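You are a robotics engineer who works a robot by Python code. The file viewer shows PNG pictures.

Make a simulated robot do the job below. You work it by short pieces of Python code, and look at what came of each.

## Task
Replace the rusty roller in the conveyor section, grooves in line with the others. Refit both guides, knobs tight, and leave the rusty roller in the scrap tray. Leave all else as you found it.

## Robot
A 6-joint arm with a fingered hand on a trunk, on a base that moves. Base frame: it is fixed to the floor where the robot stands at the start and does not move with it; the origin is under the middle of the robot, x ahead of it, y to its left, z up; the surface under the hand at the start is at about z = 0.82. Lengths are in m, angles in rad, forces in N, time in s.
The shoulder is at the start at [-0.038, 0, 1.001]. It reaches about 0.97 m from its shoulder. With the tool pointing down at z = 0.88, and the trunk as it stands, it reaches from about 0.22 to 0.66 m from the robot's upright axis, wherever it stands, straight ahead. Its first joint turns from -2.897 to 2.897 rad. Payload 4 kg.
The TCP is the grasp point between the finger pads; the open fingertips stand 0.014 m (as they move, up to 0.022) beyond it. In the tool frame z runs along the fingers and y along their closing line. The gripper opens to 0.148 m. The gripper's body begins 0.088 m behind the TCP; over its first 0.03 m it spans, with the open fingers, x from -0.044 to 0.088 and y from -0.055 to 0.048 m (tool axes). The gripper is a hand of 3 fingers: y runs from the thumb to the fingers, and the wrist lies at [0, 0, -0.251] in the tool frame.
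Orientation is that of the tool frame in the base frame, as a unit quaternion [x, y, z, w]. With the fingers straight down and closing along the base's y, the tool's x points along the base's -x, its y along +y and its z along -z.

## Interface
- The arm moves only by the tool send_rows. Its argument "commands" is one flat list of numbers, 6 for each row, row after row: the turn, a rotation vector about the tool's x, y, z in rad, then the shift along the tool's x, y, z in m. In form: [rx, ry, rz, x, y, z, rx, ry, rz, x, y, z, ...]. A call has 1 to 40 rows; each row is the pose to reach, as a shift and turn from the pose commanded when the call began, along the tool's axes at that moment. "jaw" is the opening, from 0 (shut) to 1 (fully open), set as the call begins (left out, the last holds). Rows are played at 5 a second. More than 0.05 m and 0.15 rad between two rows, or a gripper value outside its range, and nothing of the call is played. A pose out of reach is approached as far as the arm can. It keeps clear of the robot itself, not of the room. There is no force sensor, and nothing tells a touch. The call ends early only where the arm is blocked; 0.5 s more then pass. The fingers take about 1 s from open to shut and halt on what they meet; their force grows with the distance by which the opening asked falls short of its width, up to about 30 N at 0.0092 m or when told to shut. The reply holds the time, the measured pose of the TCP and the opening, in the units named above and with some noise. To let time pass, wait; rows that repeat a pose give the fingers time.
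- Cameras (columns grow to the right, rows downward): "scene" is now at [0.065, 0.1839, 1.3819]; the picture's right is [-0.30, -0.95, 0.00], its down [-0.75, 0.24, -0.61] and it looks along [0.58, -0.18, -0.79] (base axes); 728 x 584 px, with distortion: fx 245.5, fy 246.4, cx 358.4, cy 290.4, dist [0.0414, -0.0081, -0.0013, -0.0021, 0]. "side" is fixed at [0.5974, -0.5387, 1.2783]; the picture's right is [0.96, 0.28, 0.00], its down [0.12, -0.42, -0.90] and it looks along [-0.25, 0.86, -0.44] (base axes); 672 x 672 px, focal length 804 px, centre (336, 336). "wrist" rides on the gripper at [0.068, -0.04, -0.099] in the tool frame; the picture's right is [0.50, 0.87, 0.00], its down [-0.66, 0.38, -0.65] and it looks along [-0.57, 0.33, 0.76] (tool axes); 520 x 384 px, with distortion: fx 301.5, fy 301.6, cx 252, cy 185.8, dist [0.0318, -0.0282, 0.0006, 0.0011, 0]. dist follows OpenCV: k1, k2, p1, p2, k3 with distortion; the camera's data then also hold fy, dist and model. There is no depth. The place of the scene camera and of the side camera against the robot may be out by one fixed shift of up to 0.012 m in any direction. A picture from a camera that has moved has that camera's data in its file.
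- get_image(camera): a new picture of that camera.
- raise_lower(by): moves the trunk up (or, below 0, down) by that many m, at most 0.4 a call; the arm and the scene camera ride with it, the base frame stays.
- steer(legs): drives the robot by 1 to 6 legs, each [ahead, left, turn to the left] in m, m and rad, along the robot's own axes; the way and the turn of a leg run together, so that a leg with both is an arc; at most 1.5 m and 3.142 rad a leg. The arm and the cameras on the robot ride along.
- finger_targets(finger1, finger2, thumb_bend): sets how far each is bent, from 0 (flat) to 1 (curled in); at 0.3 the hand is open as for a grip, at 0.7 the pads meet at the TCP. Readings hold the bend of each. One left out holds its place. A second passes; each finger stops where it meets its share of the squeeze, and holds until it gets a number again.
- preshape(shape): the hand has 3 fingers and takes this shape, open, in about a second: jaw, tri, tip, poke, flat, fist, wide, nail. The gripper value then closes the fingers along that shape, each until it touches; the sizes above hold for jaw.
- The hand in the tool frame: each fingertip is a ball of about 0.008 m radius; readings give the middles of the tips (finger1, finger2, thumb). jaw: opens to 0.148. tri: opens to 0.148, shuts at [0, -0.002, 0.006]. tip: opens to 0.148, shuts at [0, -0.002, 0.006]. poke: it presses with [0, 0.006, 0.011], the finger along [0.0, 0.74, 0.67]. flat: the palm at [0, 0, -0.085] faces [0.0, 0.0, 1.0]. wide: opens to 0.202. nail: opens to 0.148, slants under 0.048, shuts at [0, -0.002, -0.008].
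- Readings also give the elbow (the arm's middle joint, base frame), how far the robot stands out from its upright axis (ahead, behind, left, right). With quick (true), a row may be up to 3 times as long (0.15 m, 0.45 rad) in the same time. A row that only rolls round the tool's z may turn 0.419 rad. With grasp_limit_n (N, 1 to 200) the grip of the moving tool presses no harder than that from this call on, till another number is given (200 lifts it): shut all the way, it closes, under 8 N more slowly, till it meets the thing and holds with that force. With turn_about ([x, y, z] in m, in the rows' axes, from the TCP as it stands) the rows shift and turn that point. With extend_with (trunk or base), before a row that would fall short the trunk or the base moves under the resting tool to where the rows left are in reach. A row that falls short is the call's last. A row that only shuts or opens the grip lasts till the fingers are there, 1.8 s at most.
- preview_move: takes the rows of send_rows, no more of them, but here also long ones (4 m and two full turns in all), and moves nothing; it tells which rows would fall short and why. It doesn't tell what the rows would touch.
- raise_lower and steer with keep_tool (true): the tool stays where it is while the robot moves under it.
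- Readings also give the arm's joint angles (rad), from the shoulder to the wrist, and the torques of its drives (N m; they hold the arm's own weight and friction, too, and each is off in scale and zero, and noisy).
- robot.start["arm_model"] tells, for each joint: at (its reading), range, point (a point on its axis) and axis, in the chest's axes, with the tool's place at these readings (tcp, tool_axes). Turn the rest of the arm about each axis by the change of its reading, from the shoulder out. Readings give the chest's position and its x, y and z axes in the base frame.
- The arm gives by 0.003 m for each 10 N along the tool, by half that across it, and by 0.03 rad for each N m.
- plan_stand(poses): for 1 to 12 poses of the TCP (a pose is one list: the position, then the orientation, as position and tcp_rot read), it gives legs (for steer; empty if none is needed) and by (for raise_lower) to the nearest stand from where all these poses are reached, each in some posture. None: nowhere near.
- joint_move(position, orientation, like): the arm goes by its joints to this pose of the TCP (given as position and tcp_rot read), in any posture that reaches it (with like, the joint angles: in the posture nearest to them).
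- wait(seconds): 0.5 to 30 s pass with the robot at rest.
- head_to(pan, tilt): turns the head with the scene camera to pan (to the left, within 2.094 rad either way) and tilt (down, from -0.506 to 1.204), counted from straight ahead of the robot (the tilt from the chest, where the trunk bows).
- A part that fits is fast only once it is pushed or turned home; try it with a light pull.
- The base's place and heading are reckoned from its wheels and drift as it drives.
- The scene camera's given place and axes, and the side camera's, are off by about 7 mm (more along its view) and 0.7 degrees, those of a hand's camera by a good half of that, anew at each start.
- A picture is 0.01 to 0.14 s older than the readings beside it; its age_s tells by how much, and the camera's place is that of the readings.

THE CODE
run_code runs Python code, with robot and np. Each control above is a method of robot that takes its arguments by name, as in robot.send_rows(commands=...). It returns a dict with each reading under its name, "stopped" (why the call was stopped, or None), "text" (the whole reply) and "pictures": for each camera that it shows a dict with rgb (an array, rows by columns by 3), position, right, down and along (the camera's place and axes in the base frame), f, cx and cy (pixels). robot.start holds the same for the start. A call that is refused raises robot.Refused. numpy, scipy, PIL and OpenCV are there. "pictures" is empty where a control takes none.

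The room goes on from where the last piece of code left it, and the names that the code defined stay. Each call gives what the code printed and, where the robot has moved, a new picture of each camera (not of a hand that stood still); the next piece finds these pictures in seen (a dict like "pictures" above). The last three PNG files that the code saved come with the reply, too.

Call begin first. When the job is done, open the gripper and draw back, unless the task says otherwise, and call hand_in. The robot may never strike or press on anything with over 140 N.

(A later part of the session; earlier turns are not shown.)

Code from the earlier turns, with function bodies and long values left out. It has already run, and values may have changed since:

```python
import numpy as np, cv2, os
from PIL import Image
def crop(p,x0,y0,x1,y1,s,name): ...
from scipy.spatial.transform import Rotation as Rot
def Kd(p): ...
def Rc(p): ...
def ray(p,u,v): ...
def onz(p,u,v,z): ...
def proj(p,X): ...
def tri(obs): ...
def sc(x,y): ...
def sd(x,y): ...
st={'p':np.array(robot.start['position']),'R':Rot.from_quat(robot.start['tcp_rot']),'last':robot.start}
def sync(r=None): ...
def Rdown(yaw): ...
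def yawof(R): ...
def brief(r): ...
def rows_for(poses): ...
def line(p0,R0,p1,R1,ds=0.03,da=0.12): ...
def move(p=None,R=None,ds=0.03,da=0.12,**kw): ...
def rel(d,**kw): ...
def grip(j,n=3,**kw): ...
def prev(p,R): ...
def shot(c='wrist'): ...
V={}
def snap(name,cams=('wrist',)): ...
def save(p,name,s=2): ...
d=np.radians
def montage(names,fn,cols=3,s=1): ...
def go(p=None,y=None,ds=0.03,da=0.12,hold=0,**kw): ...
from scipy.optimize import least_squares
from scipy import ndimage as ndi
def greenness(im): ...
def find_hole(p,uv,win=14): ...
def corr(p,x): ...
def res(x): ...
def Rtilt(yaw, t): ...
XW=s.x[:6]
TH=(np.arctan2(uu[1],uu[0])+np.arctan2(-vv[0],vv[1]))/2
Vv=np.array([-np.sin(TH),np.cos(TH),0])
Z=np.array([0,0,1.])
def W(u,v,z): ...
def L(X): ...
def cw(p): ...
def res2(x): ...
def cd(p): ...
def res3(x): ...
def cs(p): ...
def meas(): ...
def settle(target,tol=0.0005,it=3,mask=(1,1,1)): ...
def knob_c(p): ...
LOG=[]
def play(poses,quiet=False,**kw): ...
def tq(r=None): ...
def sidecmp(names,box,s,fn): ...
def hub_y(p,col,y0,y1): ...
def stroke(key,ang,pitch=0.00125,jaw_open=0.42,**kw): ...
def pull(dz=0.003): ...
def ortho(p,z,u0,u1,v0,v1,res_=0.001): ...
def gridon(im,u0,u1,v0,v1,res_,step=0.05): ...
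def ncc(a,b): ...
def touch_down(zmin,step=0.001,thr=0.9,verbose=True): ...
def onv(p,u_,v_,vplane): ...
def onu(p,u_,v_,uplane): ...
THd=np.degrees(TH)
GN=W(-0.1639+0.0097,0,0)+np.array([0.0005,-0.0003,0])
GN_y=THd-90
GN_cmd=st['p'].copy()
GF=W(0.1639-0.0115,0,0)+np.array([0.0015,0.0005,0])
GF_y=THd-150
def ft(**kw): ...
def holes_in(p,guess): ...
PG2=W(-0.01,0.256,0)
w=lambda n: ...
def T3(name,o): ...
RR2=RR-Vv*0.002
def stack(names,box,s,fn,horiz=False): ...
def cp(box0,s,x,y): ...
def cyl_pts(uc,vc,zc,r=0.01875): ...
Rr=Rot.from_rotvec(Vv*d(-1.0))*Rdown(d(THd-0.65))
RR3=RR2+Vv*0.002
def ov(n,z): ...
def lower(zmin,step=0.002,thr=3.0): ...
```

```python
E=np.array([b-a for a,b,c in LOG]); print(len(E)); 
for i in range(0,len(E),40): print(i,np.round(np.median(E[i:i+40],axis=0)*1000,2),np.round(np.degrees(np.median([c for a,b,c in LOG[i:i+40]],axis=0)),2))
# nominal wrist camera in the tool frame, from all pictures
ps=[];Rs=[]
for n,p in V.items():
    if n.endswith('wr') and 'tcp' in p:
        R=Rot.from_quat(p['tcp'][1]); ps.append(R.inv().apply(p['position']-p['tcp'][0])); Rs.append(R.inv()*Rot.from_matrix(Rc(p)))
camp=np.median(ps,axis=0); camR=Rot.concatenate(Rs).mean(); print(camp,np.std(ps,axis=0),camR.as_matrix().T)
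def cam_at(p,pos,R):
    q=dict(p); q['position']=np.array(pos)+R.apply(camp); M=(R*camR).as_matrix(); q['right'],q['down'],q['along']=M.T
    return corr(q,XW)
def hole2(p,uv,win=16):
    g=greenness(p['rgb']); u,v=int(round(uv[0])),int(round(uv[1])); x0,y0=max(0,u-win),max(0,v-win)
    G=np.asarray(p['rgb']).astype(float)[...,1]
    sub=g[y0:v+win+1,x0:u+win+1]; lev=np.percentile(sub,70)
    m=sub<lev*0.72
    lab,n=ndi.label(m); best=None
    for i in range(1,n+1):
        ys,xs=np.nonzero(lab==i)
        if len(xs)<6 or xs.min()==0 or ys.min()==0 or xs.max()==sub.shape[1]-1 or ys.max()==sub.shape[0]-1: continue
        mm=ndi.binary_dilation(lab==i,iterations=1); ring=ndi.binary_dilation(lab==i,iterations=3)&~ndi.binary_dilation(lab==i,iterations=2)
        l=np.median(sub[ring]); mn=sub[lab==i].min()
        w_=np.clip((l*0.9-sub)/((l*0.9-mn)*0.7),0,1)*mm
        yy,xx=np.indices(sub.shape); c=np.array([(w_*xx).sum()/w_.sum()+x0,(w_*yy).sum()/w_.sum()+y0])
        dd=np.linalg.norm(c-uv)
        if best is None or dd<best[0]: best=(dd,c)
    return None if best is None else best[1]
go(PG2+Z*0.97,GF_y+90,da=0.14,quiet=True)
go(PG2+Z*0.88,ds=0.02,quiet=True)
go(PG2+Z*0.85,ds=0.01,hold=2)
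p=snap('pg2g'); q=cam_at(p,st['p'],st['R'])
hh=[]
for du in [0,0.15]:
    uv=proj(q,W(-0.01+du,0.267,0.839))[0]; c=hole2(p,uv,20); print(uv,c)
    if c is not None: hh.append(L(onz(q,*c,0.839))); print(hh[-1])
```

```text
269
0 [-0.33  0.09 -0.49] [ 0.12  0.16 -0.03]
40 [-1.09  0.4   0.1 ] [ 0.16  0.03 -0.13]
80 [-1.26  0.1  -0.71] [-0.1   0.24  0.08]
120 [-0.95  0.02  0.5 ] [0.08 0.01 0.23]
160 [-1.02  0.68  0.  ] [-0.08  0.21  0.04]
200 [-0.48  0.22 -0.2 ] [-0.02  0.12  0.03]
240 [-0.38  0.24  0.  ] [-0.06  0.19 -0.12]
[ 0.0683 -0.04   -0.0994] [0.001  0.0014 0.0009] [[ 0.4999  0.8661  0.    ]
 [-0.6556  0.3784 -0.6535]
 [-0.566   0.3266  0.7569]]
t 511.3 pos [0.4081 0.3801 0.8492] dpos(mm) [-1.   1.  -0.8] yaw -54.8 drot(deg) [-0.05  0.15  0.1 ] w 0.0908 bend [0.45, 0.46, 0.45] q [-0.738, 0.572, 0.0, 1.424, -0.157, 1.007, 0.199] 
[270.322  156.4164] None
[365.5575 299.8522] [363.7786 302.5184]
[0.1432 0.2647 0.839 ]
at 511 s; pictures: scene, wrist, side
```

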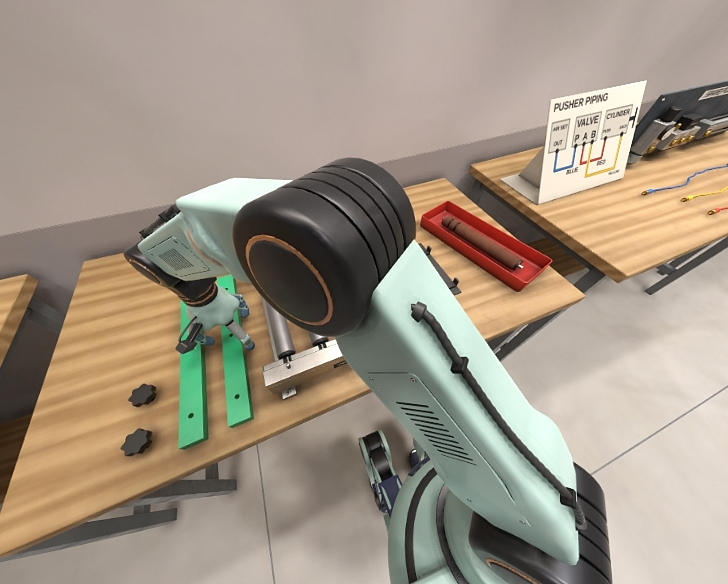

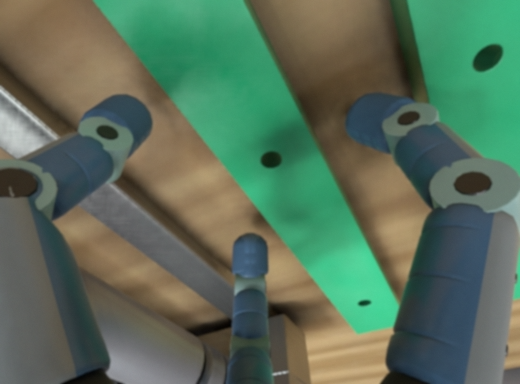

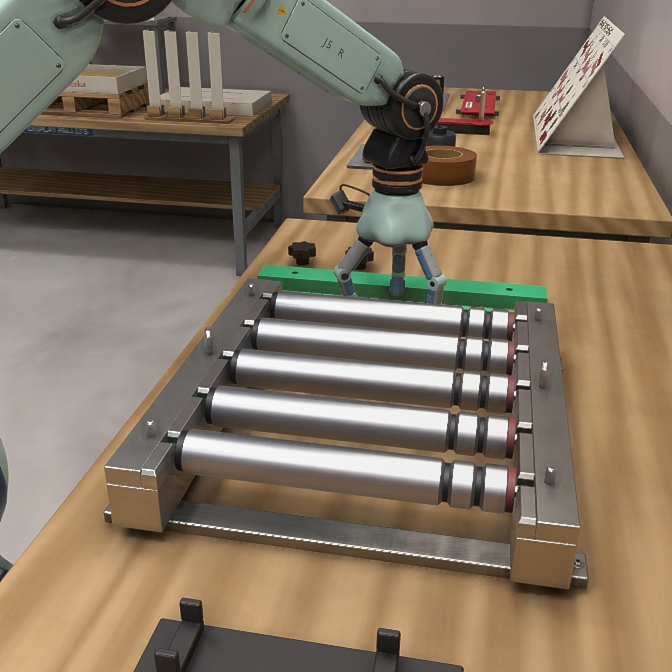

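```python
GWd,GLn,GTh=0.021,0.200,0.018
def gscore(im):
    im=np.asarray(im).astype(float); return np.minimum(im[...,1]-im[...,0],2.2*(im[...,1]-im[...,2]))
def gworld(x,P):  # x: u,v,z of the top middle; rotation vector about U,V,Z; P in guide axes (across, along, up)
    R=Rot.from_euler('z',TH)*Rot.from_rotvec(x[3:6])
    return W(x[0],x[1],x[2])+R.apply(P)
def holeG(p,uv,win):
    G=np.asarray(p['rgb']).astype(float)[...,1]; H_,W_=G.shape
    u,v=int(round(uv[0])),int(round(uv[1]))
    if u<win or v<win or u>=W_-win or v>=H_-win: return None
    x0,y0=u-win,v-win; sub=G[y0:v+win+1,x0:u+win+1]; gs=gscore(p['rgb'])[y0:v+win+1,x0:u+win+1]
    if (gs>35).mean()<0.4: return None
    lev=np.median(sub[gs>35]); lab,n=ndi.label(sub<lev*0.68); best=None
    for i in range(1,n+1):
        ys,xs=np.nonzero(lab==i)
        if len(xs)<5 or xs.min()==0 or ys.min()==0 or xs.max()==2*win or ys.max()==2*win: continue
        b=ndi.binary_fill_holes(lab==i)
        mm=ndi.binary_dilation(b,iterations=1); ring=ndi.binary_dilation(b,iterations=3)&~ndi.binary_dilation(b,iterations=2)
        l=np.median(sub[ring]); mn=sub[b].min()
        if np.median(gs[ring])<30: continue
        w_=np.clip((l*0.9-sub)/((l*0.9-mn)*0.75),0,1)*mm; w_[ndi.binary_erosion(b)]=1
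        yy,xx=np.indices(sub.shape); c=np.array([(w_*xx).sum()/w_.sum()+x0,(w_*yy).sum()/w_.sum()+y0])
        dd=np.linalg.norm(c-uv)
        if best is None or dd<best[0]: best=(dd,c)
    return None if best is None else best[1]
def sil_samples(x,q):
    R=Rot.from_euler('z',TH)*Rot.from_rotvec(x[3:6]); cl=R.inv().apply(q['position']-W(*x[:3]))
    out=[]
    for s_ in (-1,1):
        z=-GTh if cl[0]*s_>GWd else 0
        for t in np.linspace(-0.195,0.195,80): out.append((np.array([s_*GWd,t,z]),np.array([0,1.,0]),np.array([s_,0,0.])))
    for s_ in (-1,1):
        z=-GTh if cl[1]*s_>GLn else 0
        for t in np.linspace(-0.015,0.015,7): out.append((np.array([t,s_*GLn,z]),np.array([1.,0,0]),np.array([0,s_,0.])))
    return out
def gfit(x0,cams,holes=(-0.15,0,0.15),fix=(),draw=None,verbose=True):
    x=np.array(x0,float)
    for it,rad in enumerate([9,5,3]):
        O=[];Hs=[]
        for q in cams:
            gs=gscore(q['rgb']); H_,W_=gs.shape; S=sil_samples(x,q)
            P=np.array([s[0] for s in S]);Xw=gworld(x,P)
            ok=(Xw-q['position'])@q['along']>0.04
            a=proj(q,Xw);b=proj(q,gworld(x,P+0.001*np.array([s[1] for s in S])));c=proj(q,gworld(x,P+0.001*np.array([s[2] for s in S])))
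            pts_=[]
            for i in range(len(S)):
                if not ok[i] or not(12<a[i,0]<W_-12 and 12<a[i,1]<H_-12): continue
                Xc=(Xw[i]-q['position'])@Rc(q)
                if np.hypot(*Xc[:2])>1.2*Xc[2] and q['f']>260: continue
                t=b[i]-a[i];t/=np.linalg.norm(t);n=np.array([-t[1],t[0]]); n*=np.sign(n@(c[i]-a[i]))
                ss=np.arange(-rad-3,rad+3.01,0.25); xy=a[i]+ss[:,None]*n
                g=ndi.map_coordinates(gs,[xy[:,1],xy[:,0]],order=1,mode='nearest')
                if g[0]<30 or g[-1]>15: continue
                rgb=np.asarray(q['rgb'])[int(np.clip(xy[-1,1],0,H_-1)),int(np.clip(xy[-1,0],0,W_-1))].astype(float)
                if rgb[2]>rgb[0]+18: continue
                k=np.argmax(g<max(g[-1],-25)+20+0*g)
                k2=max(0,k-10); mid=(g[k2]+g[min(k+8,len(g)-1)])/2
                kk=k2+np.argmax(g[k2:]<mid)
                if kk==0: continue
                s0=ss[kk-1]+0.25*(g[kk-1]-mid)/(g[kk-1]-g[kk]+1e-9)
                pts_.append((P[i],a[i]+s0*n,n))
            O.append(pts_)
            hs_=[]
            for hv in holes:
                Xh=gworld(x,np.array([0,hv,0]))
                if (Xh-q['position'])@q['along']<0.04: continue
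                uv=proj(q,Xh)[0]; sz=q['f']*0.006/((Xh-q['position'])@q['along'])
                c_=holeG(q,uv,int(sz+3+(rad if it==0 else 1)))
                if c_ is not None: hs_.append((np.array([0,hv,0.]),c_))
            Hs.append(hs_)
        free=[i for i in range(6) if i not in fix]
        def rs(y,split=False):
            xx=x.copy();xx[free]=y;out=[]
            for q,pts_,hs_ in zip(cams,O,Hs):
                if pts_:
                    a=proj(q,gworld(xx,np.array([t[0] for t in pts_])))
                    out.append(0.35*((a-np.array([t[1] for t in pts_]))*np.array([t[2] for t in pts_])).sum(1))
                if hs_: out.append(2*(proj(q,gworld(xx,np.array([t[0] for t in hs_])))-np.array([t[1] for t in hs_])).ravel())
            out.append((xx-x0)/np.array([.01,.01,.01,.1,.1,.1])*0.3)
            return out if split else np.concatenate(out)
        s=least_squares(rs,x[free],loss='soft_l1',f_scale=0.4,x_scale=np.array([1,1,1,5,40,5.])[free]*1e-3); x[free]=s.x
    if verbose: print('fit mm',np.round(x[:3]*1000,1),'deg(aboutU=pitch,aboutV=roll,yaw)',np.round(np.degrees(x[3:]),2),'n',[len(o) for o in O],[len(h) for h in Hs],'rms',[round(float(np.sqrt((r_**2).mean())),2) for r_ in rs(s.x,True)[:-1]])
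    if draw:
        ims=[]
        for q,pts_,hs_ in zip(cams,O,Hs):
            im=cv2.resize(q['rgb'].astype(np.uint8),None,fx=1.5,fy=1.5)
            for t in pts_: cv2.circle(im,tuple(int(v*1.5+.75) for v in t[1]),1,(255,0,0),-1)
            for t in hs_: cv2.circle(im,tuple(int(v*1.5+.75) for v in t[1]),2,(255,255,0),-1)
            ims.append(np.pad(im,((0,1008-im.shape[0]),(0,0),(0,0))))
        Image.fromarray(np.hstack(ims)).save(draw)
    return x
xF=np.array([0.1639,0,0.912,0,0,0]);xN=np.array([-0.1639,0,0.912,0,0,0])
print('side only, seated'); gfit(xF,[cd(V['noknob_si'])],holes=(-0.15,0.15),fix=(2,3,4)); gfit(xN,[cd(V['noknob_si'])],holes=(-0.15,0.15),fix=(2,3,4))
qf=cam_at(V['gf1_wr'],GF+Z*0.9095,Rdown(d(GF_y))); qn=cam_at(V['gn1_wr'],GN+Z*0.909,Rdown(d(GN_y)))
print('wrist only'); gfit(xF,[qf],holes=(-0.15,)); gfit(xN,[qn],holes=(-0.15,))
print('both'); xF0=gfit(xF,[qf,cd(V['gf1_si'])],holes=(-0.15,0.15),draw='a.png'); xN0=gfit(xN,[qn,cd(V['gn1_si'])],holes=(-0.15,0.15))
print('lifted far'); gfit(xF+[0,0,0.037,0,0,0],[cam_at(V['gf8_wr'],GF+Z*0.948,Rdown(d(GF_y))),cd(V['gf8_si'])],draw='b.png')
print('lifted near'); gfit(xN+[0,0,0.036,0,0,0],[cam_at(V['gn8_wr'],GN_cmd,Rdown(d(GN_y))),cd(V['gn8_si'])])
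print('parked'); xp=gfit([-0.01,0.266,0.839,0,0,np.pi/2],[q],fix=(3,4))
```

```text
side only, seated
fit mm [163.9   0.4 912. ] deg(aboutU=pitch,aboutV=roll,yaw) [ 0.  0. -0.] n [174] [2] rms [0.29, 0.32]
fit mm [-163.4   -0.9  912. ] deg(aboutU=pitch,aboutV=roll,yaw) [0.   0.   0.03] n [165] [2] rms [0.15, 0.66]
wrist only
fit mm [164.7   1.8 913.8] deg(aboutU=pitch,aboutV=roll,yaw) [ 0.42  2.2  -0.23] n [106] [1] rms [0.17, 0.06]
fit mm [-164.1    4.2  913.3] deg(aboutU=pitch,aboutV=roll,yaw) [-0.28 -2.36 -0.29] n [105] [1] rms [0.18, 0.06]
both
fit mm [163.7  -0.3 912.8] deg(aboutU=pitch,aboutV=roll,yaw) [ 0.16 -1.01 -0.04] n [105, 150] [1, 2] rms [0.24, 1.3, 0.47, 0.73]
fit mm [-163.3   -0.7  912.4] deg(aboutU=pitch,aboutV=roll,yaw) [ 0.18  0.2  -0.16] n [107, 105] [1, 1] rms [0.24, 1.02, 0.36, 0.7]
lifted far
fit mm [165.   -1.4 949.1] deg(aboutU=pitch,aboutV=roll,yaw) [ 0.03  0.57 -0.05] n [79, 101] [1, 3] rms [0.68, 2.01, 0.53, 0.4]
lifted near
fit mm [-164.6   -0.3  947.7] deg(aboutU=pitch,aboutV=roll,yaw) [ 0.05 -1.12 -0.21] n [86, 75] [2, 2] rms [0.3, 0.91, 0.28, 0.53]
parked
fit mm [ -8.9 266.6 840. ] deg(aboutU=pitch,aboutV=roll,yaw) [ 0.    0.   89.37] n [112] [2] rms [0.17, 1.07]
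at 511 s; pictures: a.png, b.png
```

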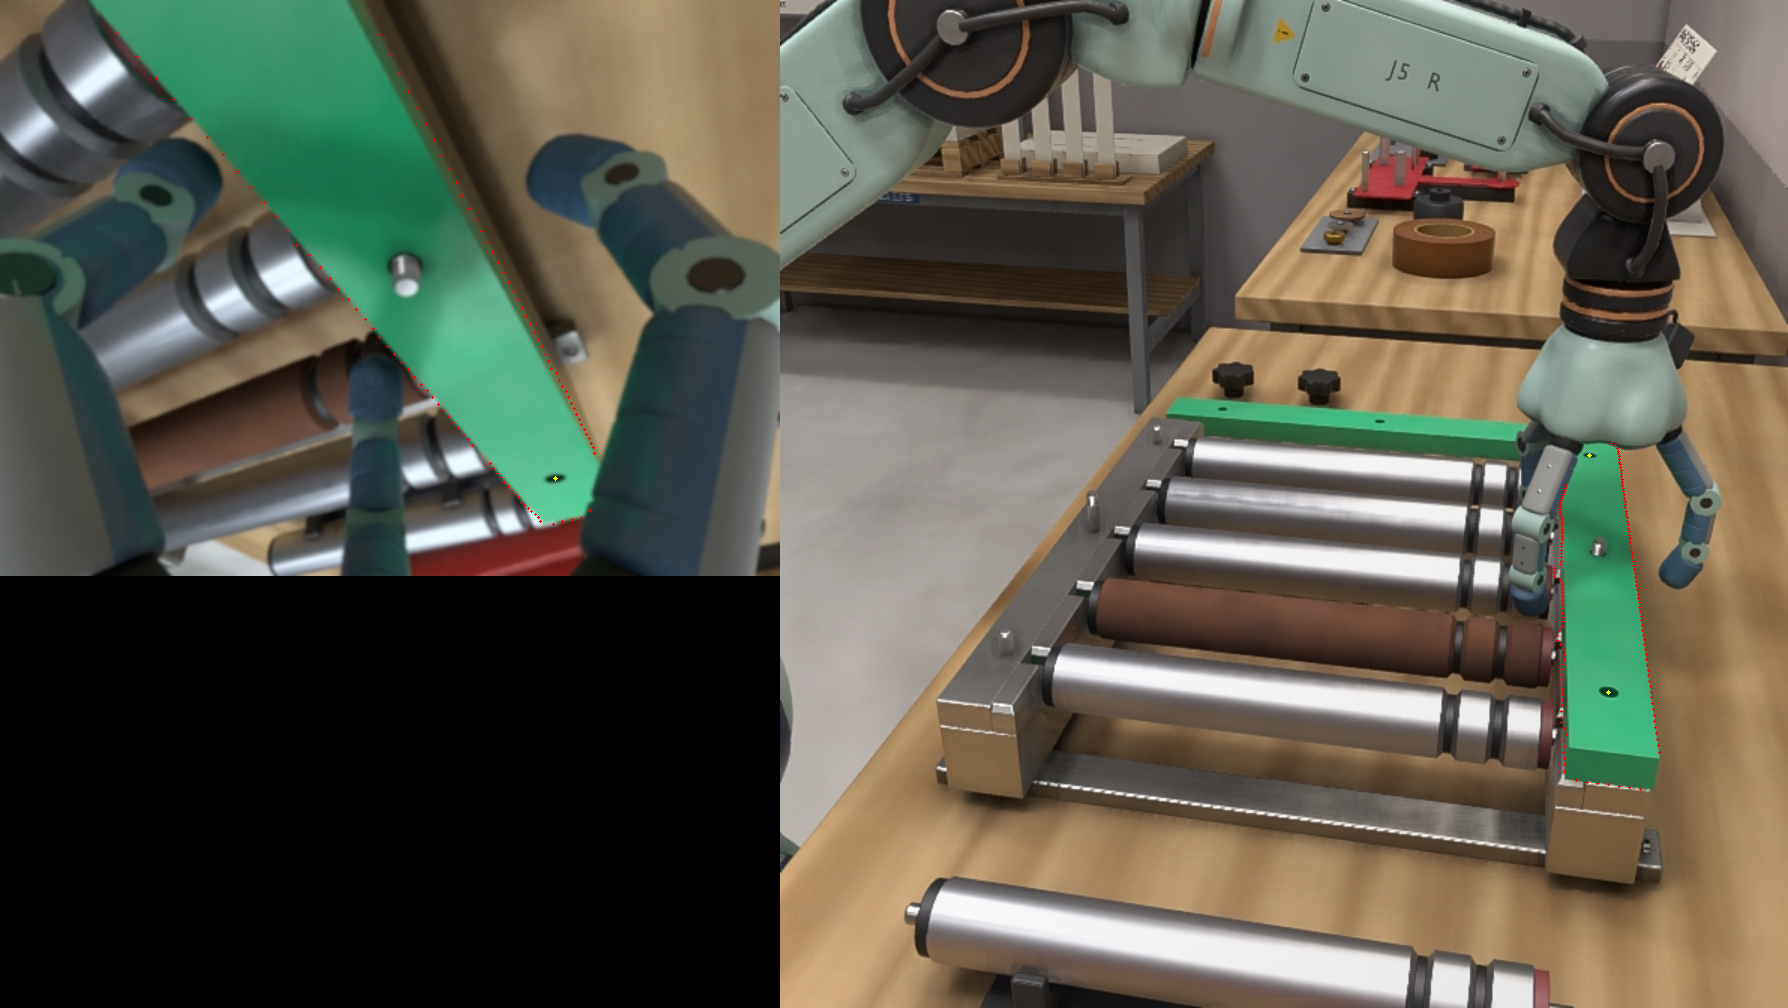

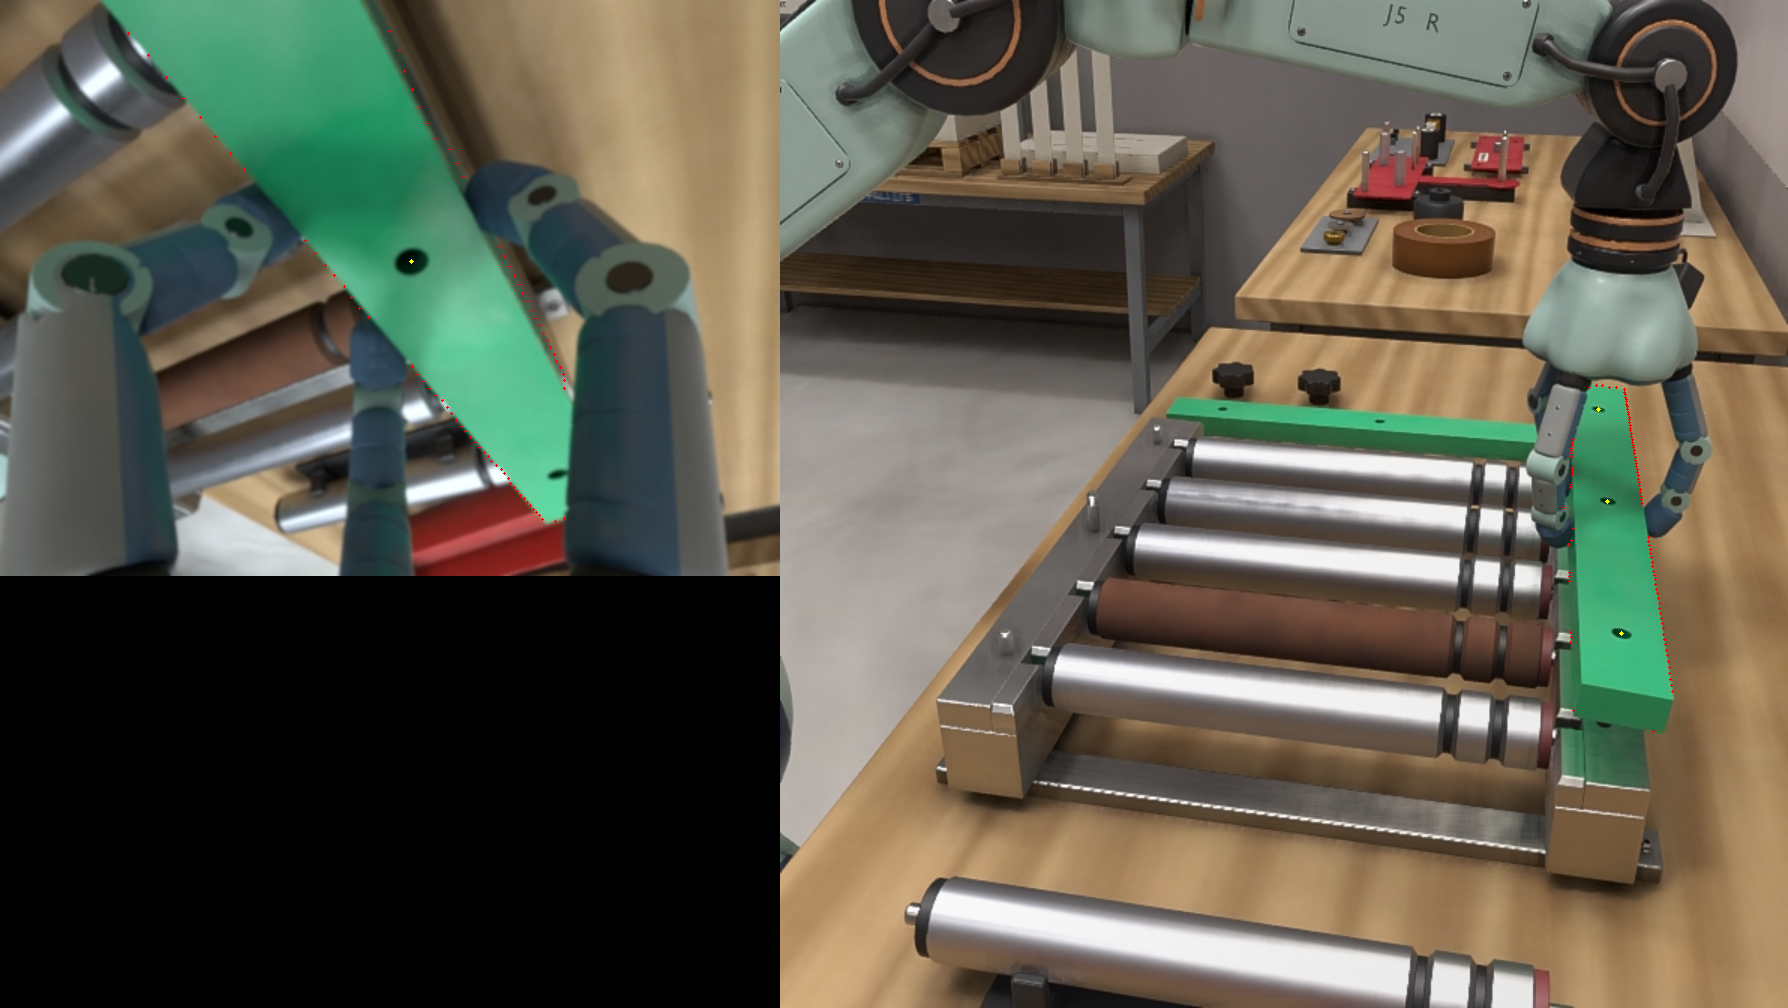

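```python
PG2b=W(-0.0089,0.2569,0)
go(PG2b+Z*0.85,GF_y+89.4,quiet=True)
go(PG2b+Z*0.839,ds=0.005,hold=1); print(tq())
r=grip(0.44,n=3); print(r['fingertips'])
r=ft(finger1=0.54,finger2=0.55,thumb_bend=0.55)
r=ft(finger1=0.65,finger2=0.56,thumb_bend=0.56)
snap('pg2h')
for k in range(2):
    r=go(st['p']+Z*0.008,ds=0.003,hold=1); print(r['fingertips'],tq())
    p=snap('pg2i%d'%k); print(holeG(p,(272,174),16),holeG(p,(370,316),8))
r=robot.wait(seconds=2); p=snap('pg2j'); print(holeG(p,(272,174),16),r['fingertips'])
montage(['pg2h_wr','pg2j_wr','gf8_wr'],'a.png')
```

```text
t 512.6 pos [0.4082 0.381  0.8395] dpos(mm) [-2.   0.9  0.5] yaw -55.2 drot(deg) [-0.15  0.21  0.29] w 0.0908 bend [0.45, 0.46, 0.45] q [-0.735, 0.592, 0.0, 1.424, -0.159, 0.988, 0.208] 
[-2.82, -16.79, 0.05, -7.76, -0.04, -0.11, 0.02]
t 513.9 pos [0.4083 0.3811 0.84  ] dpos(mm) [-1.9  1.   1. ] yaw -55.2 drot(deg) [-0.15  0.21  0.29] w 0.0645 bend [0.52, 0.52, 0.53] q [-0.735, 0.592, 0.0, 1.424, -0.159, 0.988, 0.208] 
[[0.0345, 0.0194, 0.0056], [-0.0349, 0.0204, 0.0056], [-0.0001, -0.0411, 0.0063]]
0.0486 [0.54, 0.56, 0.55] [[0.0328, 0.0188, 0.0059], [-0.0305, 0.0171, 0.006], [0.0001, -0.0347, 0.0061]] [-3.13, -16.78, 0.04, -8.56, 0.07, -0.15, 0.02] None
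0.0455 [0.53, 0.56, 0.54] [[0.0317, 0.0179, 0.0124], [-0.0291, 0.0171, 0.0061], [-0.0005, -0.0332, 0.0049]] [-2.52, -15.22, -0.03, -6.45, -0.18, 0.05, 0.06] None
t 517.1 pos [0.4091 0.3804 0.8476] dpos(mm) [-1.1  0.3  0.6] yaw -55.3 drot(deg) [-0.05  0.15  0.19] w 0.0453 bend [0.53, 0.56, 0.54] q [-0.737, 0.581, 0.0, 1.419, -0.159, 1.004, 0.206] 
[[0.0317, 0.0179, 0.0124], [-0.0291, 0.0171, 0.0061], [-0.0007, -0.0322, 0.0027]] [-2.91, -17.57, 0.0, -9.41, 0.06, 0.03, -0.01]
[270.7874 169.0255] None
t 518.0 pos [0.4097 0.3802 0.8545] dpos(mm) [-0.5  0.1 -0.5] yaw -55.3 drot(deg) [-0.05  0.15  0.19] w 0.0453 bend [0.53, 0.56, 0.54] q [-0.738, 0.571, 0.0, 1.412, -0.157, 1.021, 0.206] 
[[0.0317, 0.0179, 0.0124], [-0.0291, 0.0171, 0.0061], [-0.0007, -0.0322, 0.0027]] [-2.91, -17.35, 0.1, -9.57, 0.07, -0.02, -0.01]
[270.8143 169.013 ] None
[270.8157 168.9926] [[0.0317, 0.0179, 0.0124], [-0.0291, 0.0171, 0.0061], [-0.0007, -0.0322, 0.0027]]
at 520 s; pictures: scene, wrist, side, a.png
```

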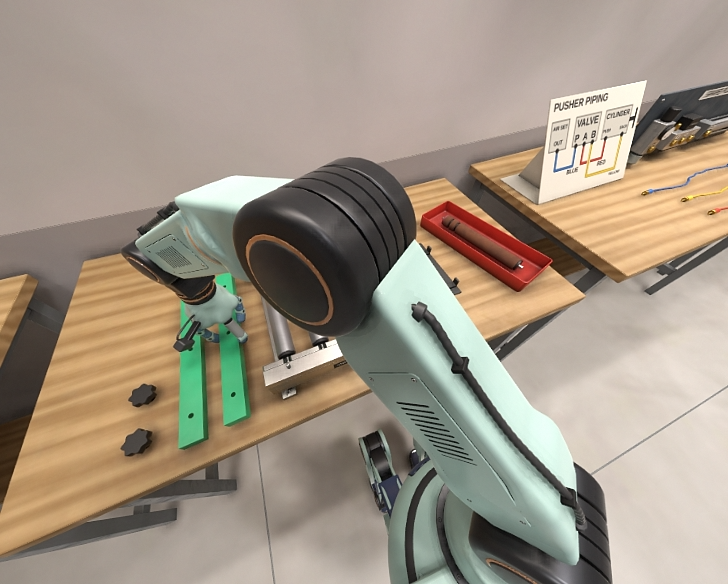

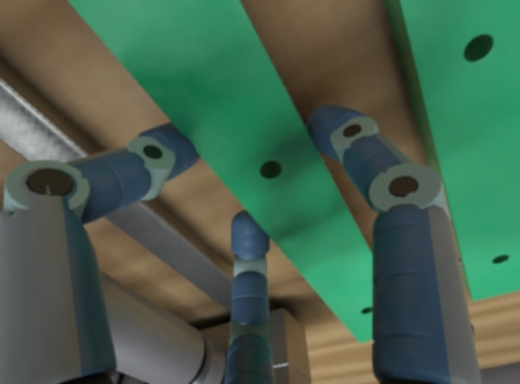

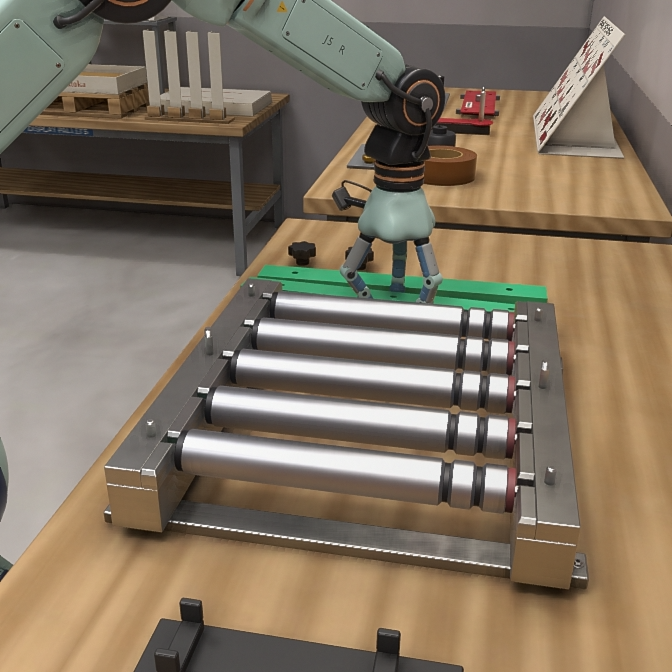

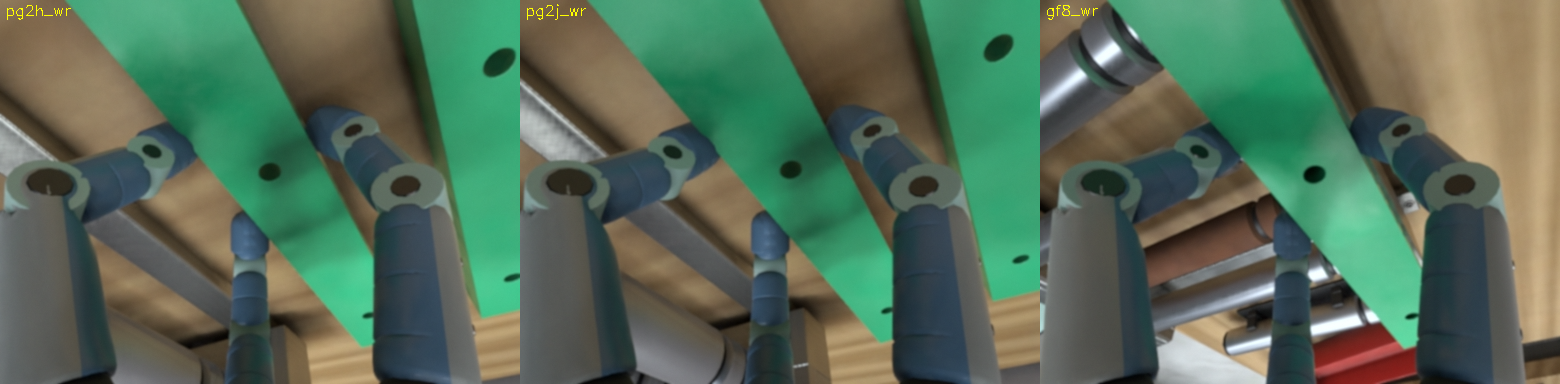

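```python
go(PG2b+Z*0.975,ds=0.012,hold=1); p=snap('x'); print(holeG(p,(272,174),16),st['last']['fingertips'])
go(GF+Z*0.975,GF_y,ds=0.015,da=0.06,hold=1); p=snap('x'); print(holeG(p,(272,174),16),st['last']['fingertips'])
go(GF+Z*0.958,ds=0.008,hold=2)
p=snap('rf0',('wrist','side')); print(holeG(p,(272,174),16),st['last']['fingertips'])
x=gfit(xF+[0.001,0,0.045,0,0.1,0],[cam_at(p,st['p'],st['R']),cd(V['rf0_si'])])
crop(V['rf0_si'],490,380,620,540,7,'a.png')
```

```text
t 522.5 pos [0.4107 0.3807 0.9762] dpos(mm) [0.5 0.6 1.2] yaw -55.3 drot(deg) [-0.15  0.21  0.19] w 0.0453 bend [0.53, 0.57, 0.54] q [-0.768, 0.464, 0.0, 1.241, -0.143, 1.3, 0.192] 
[271.0447 168.8595] [[0.0317, 0.0179, 0.0124], [-0.0291, 0.0171, 0.0061], [-0.0007, -0.0322, 0.0027]]
t 528.7 pos [0.5963 0.1387 0.9753] dpos(mm) [ 1.  -0.5  0.3] yaw -144.8 drot(deg) [-0.14  0.07  0.04] w 0.0452 bend [0.53, 0.57, 0.54] q [-0.237, 0.634, 0.0, 0.857, -0.049, 1.463, 1.197] 
[270.6383 168.8089] [[0.0324, 0.0185, 0.0124], [-0.0293, 0.0152, 0.0051], [-0.0004, -0.0311, 0.0031]]
t 529.7 pos [0.5959 0.1398 0.958 ] dpos(mm) [0.6 0.6 0. ] yaw -144.8 drot(deg) [-0.14  0.07  0.04] w 0.0452 bend [0.53, 0.57, 0.54] q [-0.237, 0.635, 0.0, 0.904, -0.051, 1.414, 1.199] 
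[270.5976 168.7257] [[0.0324, 0.0185, 0.0124], [-0.0293, 0.0152, 0.0051], [-0.0004, -0.0311, 0.0031]]
fit mm [164.8   0.5 956.6] deg(aboutU=pitch,aboutV=roll,yaw) [ 0.68  1.52 -0.79] n [73, 118] [1, 3] rms [0.84, 0.66, 0.77, 1.27]
at 530 s; pictures: scene, wrist, side, a.png
```

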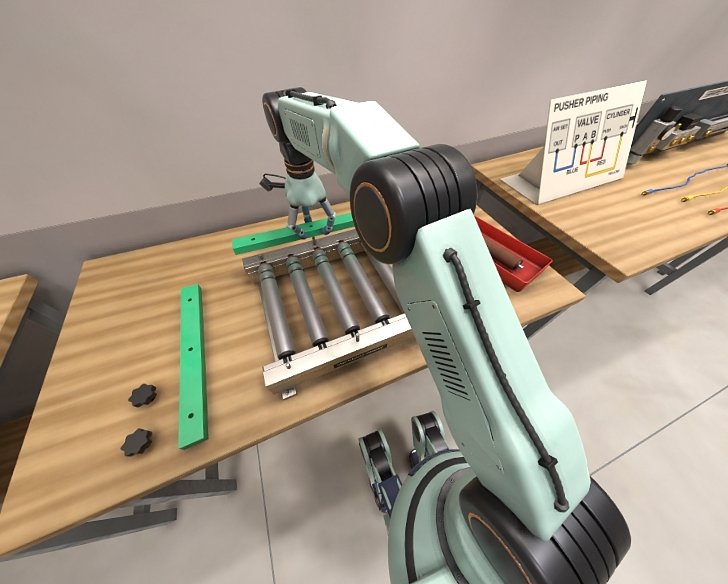

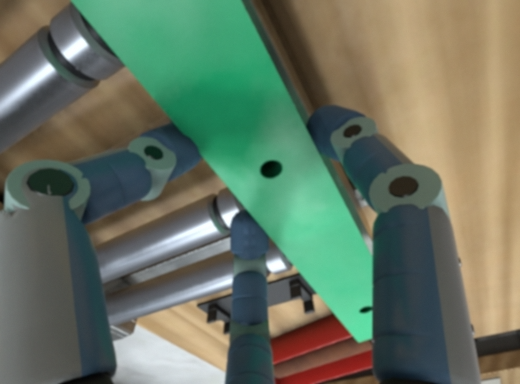

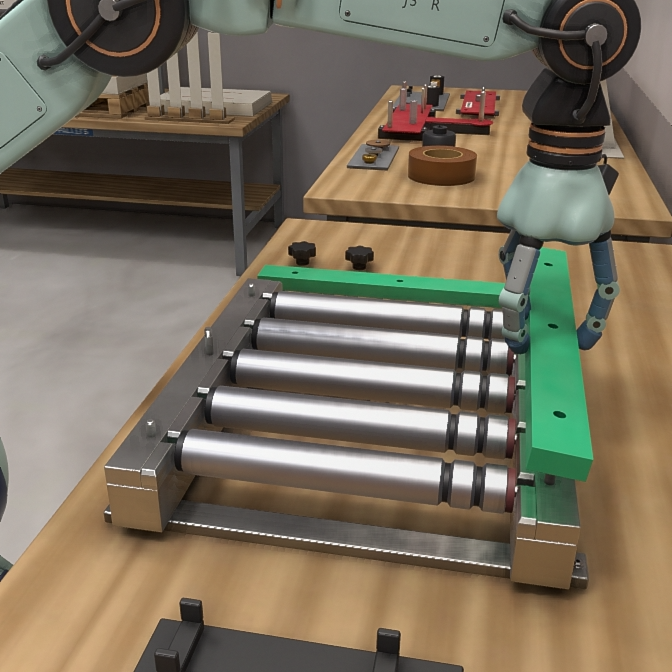

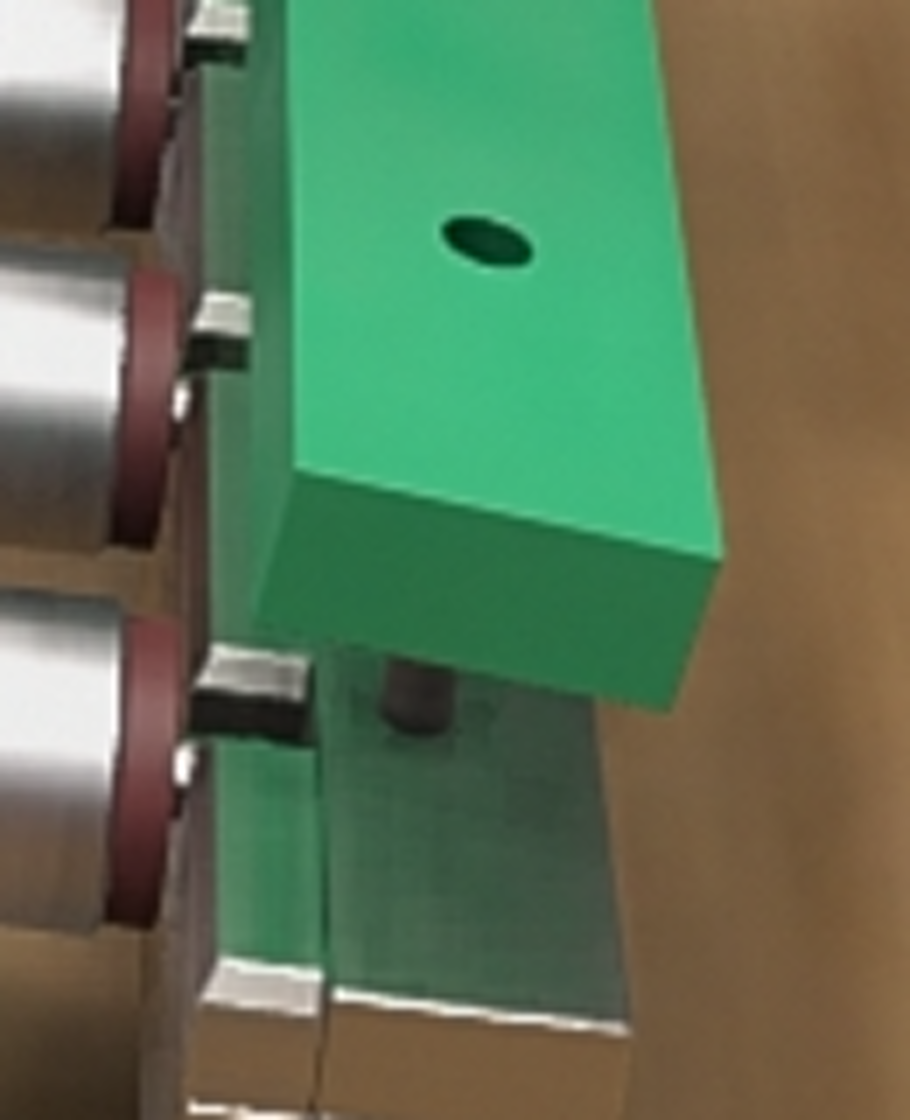

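```python
def gfit(x0,cams,holes=(-0.15,0,0.15),fix=(),draw=None,verbose=True):
    x=np.array(x0,float)
    S=[]
    for s_ in (-1,1):
        for t in np.linspace(-0.195,0.195,80): S.append((np.array([s_*GWd,t,0]),np.array([0,1.,0]),np.array([s_,0,0.])))
        for t in np.linspace(-0.017,0.017,18): S.append((np.array([t,s_*GLn,0]),np.array([1.,0,0]),np.array([0,s_,0.])))
    P=np.array([s[0] for s in S])
    for it,rad in enumerate([8,5,3,2.5]):
        O=[];Hs=[]
        for q in cams:
            im=np.asarray(q['rgb']).astype(float); gs=ndi.gaussian_filter(im[...,1]-im[...,0],0.6); H_,W_=gs.shape
            Xw=gworld(x,P); ok=(Xw-q['position'])@q['along']>0.04
            a=proj(q,Xw);b=proj(q,gworld(x,P+0.001*np.array([s[1] for s in S])));c=proj(q,gworld(x,P+0.001*np.array([s[2] for s in S])))
            pts_=[]
            for i in range(len(S)):
                if not ok[i] or not(12<a[i,0]<W_-12 and 12<a[i,1]<H_-12): continue
                Xc=(Xw[i]-q['position'])@Rc(q)
                if np.hypot(*Xc[:2])>1.2*Xc[2] and q['f']>260: continue
                t=b[i]-a[i];t/=np.linalg.norm(t);n=np.array([-t[1],t[0]]); n*=np.sign(n@(c[i]-a[i]))
                ss=np.arange(-rad-2,rad+2.01,0.25); xy=a[i]+ss[:,None]*n
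                g=ndi.map_coordinates(gs,[xy[:,1],xy[:,0]],order=3,mode='nearest',prefilter=False)
                rgb=im[int(np.clip(xy[0,1],0,H_-1)),int(np.clip(xy[0,0],0,W_-1))]
                if g[0]<60 or rgb[1]-rgb[2]<25: continue
                rgb=im[int(np.clip(xy[-1,1],0,H_-1)),int(np.clip(xy[-1,0],0,W_-1))]
                if rgb[2]>rgb[0]+18 and rgb[2]>rgb[1]-5: continue
                dg=-np.gradient(g)*4
                if dg.max()<8: continue
                pk=[k for k in range(1,len(dg)-1) if dg[k]>=dg[k-1] and dg[k]>dg[k+1] and dg[k]>max(8,0.45*dg.max())]
                if not pk: continue
                k=pk[0]; s0=ss[k]+0.25*0.5*(dg[k-1]-dg[k+1])/(dg[k-1]-2*dg[k]+dg[k+1]-1e-9)
                pts_.append((P[i],a[i]+s0*n,n))
            O.append(pts_); hs_=[]
            for hv in holes:
                Xh=gworld(x,np.array([0,hv,0])); dz=(Xh-q['position'])@q['along']
                if dz<0.04: continue
                c_=holeG(q,proj(q,Xh)[0],int(q['f']*0.006/dz+3+(rad if it==0 else 1)))
                if c_ is not None: hs_.append((np.array([0,hv,0.]),c_))
            Hs.append(hs_)
        free=[i for i in range(6) if i not in fix]
        def rs(y,split=False):
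            xx=x.copy();xx[free]=y;out=[]
            for q,pts_,hs_ in zip(cams,O,Hs):
                if pts_:
                    a=proj(q,gworld(xx,np.array([t[0] for t in pts_])))
                    out.append(0.35*((a-np.array([t[1] for t in pts_]))*np.array([t[2] for t in pts_])).sum(1))
                if hs_: out.append(2*(proj(q,gworld(xx,np.array([t[0] for t in hs_])))-np.array([t[1] for t in hs_])).ravel())
            out.append((xx-x0)/np.array([.01,.01,.01,.1,.1,.1])*0.3)
            return out if split else np.concatenate(out)
        s=least_squares(rs,x[free],loss='soft_l1',f_scale=0.4,x_scale=np.array([1,1,1,5,40,5.])[free]*1e-3); x[free]=s.x
    if verbose: print('fit mm',np.round(x[:3]*1000,1),'deg(pitch,roll,yaw)',np.round(np.degrees(x[3:]),2),'n',[len(o) for o in O],[len(h) for h in Hs],'rms',[round(float(np.sqrt((r_**2).mean())),2) for r_ in rs(s.x,True)[:-1]])
    return x
def endroll(q,x):
    # roll from the slope of the top edge of the end face that the side camera sees
    im=np.asarray(q['rgb']).astype(float)[...,1]; ts=np.linspace(-0.016,0.016,17); zs=[]
    for t in ts:
        hs=np.arange(-0.004,0.00401,0.0001)
        uv=proj(q,gworld(x,np.array([[t,-GLn,h] for h in hs])))
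        g=ndi.map_coordinates(im,[uv[:,1],uv[:,0]],order=1); mid=(g[:10].mean()+g[-10:].mean())/2
        k=np.argmax(g>mid); zs.append(hs[k])
    return np.degrees(x[4])-np.degrees(np.arctan(np.polyfit(ts,zs,1)[0]))
print('seated'); xF0=gfit(xF,[qf,cd(V['gf1_si'])],holes=(-0.15,0.15)); print(endroll(cd(V['gf1_si']),xF0))
xF1=gfit(xF,[qf,cd(V['gf1_si'])],holes=(-0.15,0.15),fix=(4,))
xN0=gfit(xN,[qn,cd(V['gn1_si'])],holes=(-0.15,0.15)); print(endroll(cd(V['gn1_si']),xN0))
xN1=gfit(xN,[qn,cd(V['gn1_si'])],holes=(-0.15,0.15),fix=(4,))
print('now'); cams=[cam_at(V['rf0_wr'],st['p'],st['R']),cd(V['rf0_si'])]
x=gfit(xF+[0.001,0,0.045,0,0.11,0],cams); ro=endroll(cams[1],x); print(ro)
x[4]=d(ro); x=gfit(x,cams,fix=(4,))
```

```text
seated
fit mm [163.8   0.5 912.2] deg(pitch,roll,yaw) [0.02 0.58 0.05] n [106, 148] [1, 2] rms [0.15, 0.02, 0.16, 0.18]
0.06302015586136422
fit mm [163.7   0.4 912.3] deg(pitch,roll,yaw) [0.03 0.   0.05] n [106, 147] [1, 2] rms [0.16, 0.07, 0.12, 0.24]
fit mm [-163.4   -0.1  912.1] deg(pitch,roll,yaw) [ 0.04 -0.63 -0.22] n [110, 136] [1, 1] rms [0.15, 0.6, 0.14, 0.32]
-0.35931231088407295
fit mm [-163.4   -0.1  912.2] deg(pitch,roll,yaw) [ 0.06  0.   -0.23] n [110, 137] [1, 1] rms [0.16, 0.62, 0.18, 0.3]
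now
fit mm [165.1   0.6 956.5] deg(pitch,roll,yaw) [ 0.84  7.44 -0.56] n [80, 153] [1, 3] rms [0.19, 1.11, 0.2, 0.59]
6.318166323579186
fit mm [165.    0.6 956.5] deg(pitch,roll,yaw) [ 0.82  6.32 -0.56] n [80, 153] [1, 3] rms [0.2, 0.93, 0.2, 0.65]
at 530 s; pictures: none, as the robot has not moved
```

```python
def gpose(x): return W(*x[:3]), Rot.from_euler('z',TH)*Rot.from_rotvec(x[3:6])
def bring(x,xt,ds=0.005,da=0.03):
    pg,Rg=gpose(x);pt,Rt=gpose(xt); dR=Rt*Rg.inv()
    move(pt+dR.apply(st['p']-pg),dR*st['R'],ds=ds,da=da,quiet=True); return play([(st['p'],st['R'])]*2)
def gmeas(name,xg,holes=(-0.15,0,0.15)):
    p=snap(name,('wrist','side')); cams=[cam_at(p,st['p'],st['R']),cd(V[name+'_si'])]
    x=gfit(xg,cams,holes=holes,verbose=False); ro=endroll(cams[1],x); print('roll fit/end',round(np.degrees(x[4]),2),round(ro,2))
    x[4]=d(ro); return gfit(x,cams,holes=holes,fix=(4,))
xt=np.array([0.1638,0.0004,0.946,0,0,d(0.05)])
bring(x,xt); print(tq())
x=gmeas('rf1',xt)
```

```text
t 531.5 pos [0.5939 0.1389 0.9463] dpos(mm) [-0.1  0.1  0. ] yaw -144.6 drot(deg) [-0.19  0.21 -0.18] w 0.0452 bend [0.53, 0.57, 0.54] q [-0.248, 0.538, 0.0, 1.121, -0.087, 1.189, 1.22] 
[-1.21, -18.48, 0.06, -10.65, -0.07, -0.27, 0.0]
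roll fit/end 0.5 0.26
fit mm [163.9   0.5 945.9] deg(pitch,roll,yaw) [ 0.01  0.26 -0.07] n [74, 161] [1, 3] rms [0.2, 1.01, 0.26, 0.79]
at 532 s; pictures: scene, wrist, side
```

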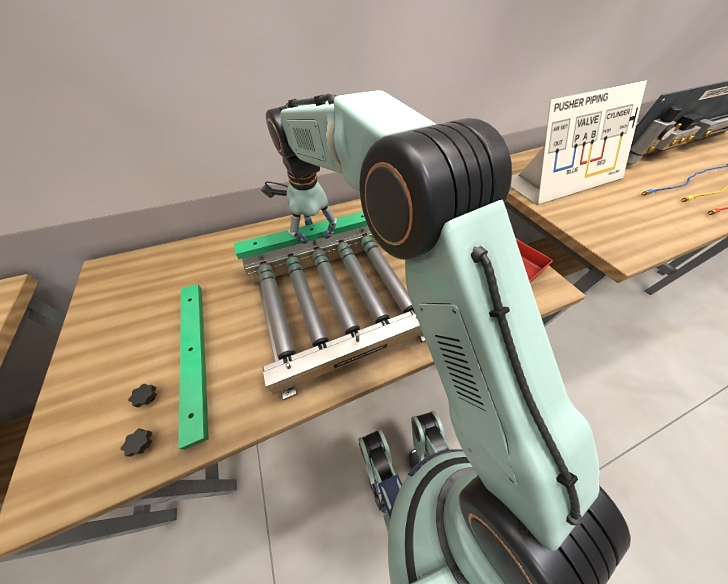

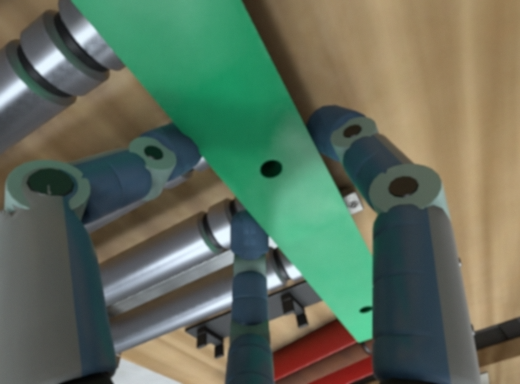

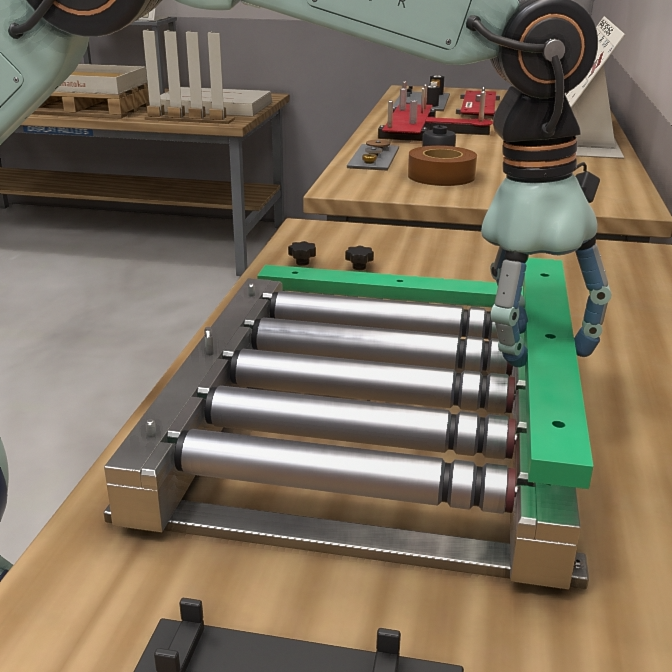

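```python
z0=st['p'][2]
hit=lower(z0-0.017,step=0.0015,thr=2.0); print(hit)
x=gmeas('rf2',np.array([0.1638,0.0004,0.946+st['p'][2]-z0,0,0,0]))
```

```text
0.9448 [ 1.4  0.4 -0.3] [-0.01  0.05 -0.06  0.25  0.01 -0.06  0.02]
0.9433 [ 0.5 -0.3  0. ] [ 0.03  0.12  0.01  0.18  0.01 -0.08 -0.  ]
0.9418 [ 1.1 -0.3 -2.1] [ 0.22  0.21 -0.07 -0.31  0.05 -0.08 -0.02]
0.9403 [ 0.6  0.7 -0.5] [ 0.05 -0.08  0.02  0.27  0.01 -0.08 -0.  ]
0.9388 [0.1 0.4 1.1] [ 0.    0.1  -0.03  0.27  0.   -0.12  0.01]
0.9373 [ 0.3  0.1 -0.1] [-0.21 -0.28  0.07  0.25 -0.04 -0.08  0.02]
0.9358 [-0.9 -0.1  0.4] [-0.35  0.15 -0.06 -0.21 -0.04 -0.04  0.02]
0.9343 [0.7 0.2 1. ] [ 0.05  0.08 -0.03  0.18 -0.01 -0.08  0.02]
0.9328 [-0.1  0.4  0.7] [ 0.09  0.43 -0.04 -0.16  0.04 -0.08 -0.02]
0.9313 [0.9 0.5 1.1] [-0.25  0.22  0.   -0.16 -0.02  0.04  0.02]
0.9298 [-0.2  2.3  0.3] [ 0.03  0.13  0.03  0.32  0.   -0.09 -0.02]
False
roll fit/end 1.02 0.14
fit mm [164.    0.1 929.5] deg(pitch,roll,yaw) [-0.01  0.14 -0.15] n [73, 160] [1, 3] rms [0.31, 1.79, 0.27, 1.07]
at 539 s; pictures: scene, wrist, side
```

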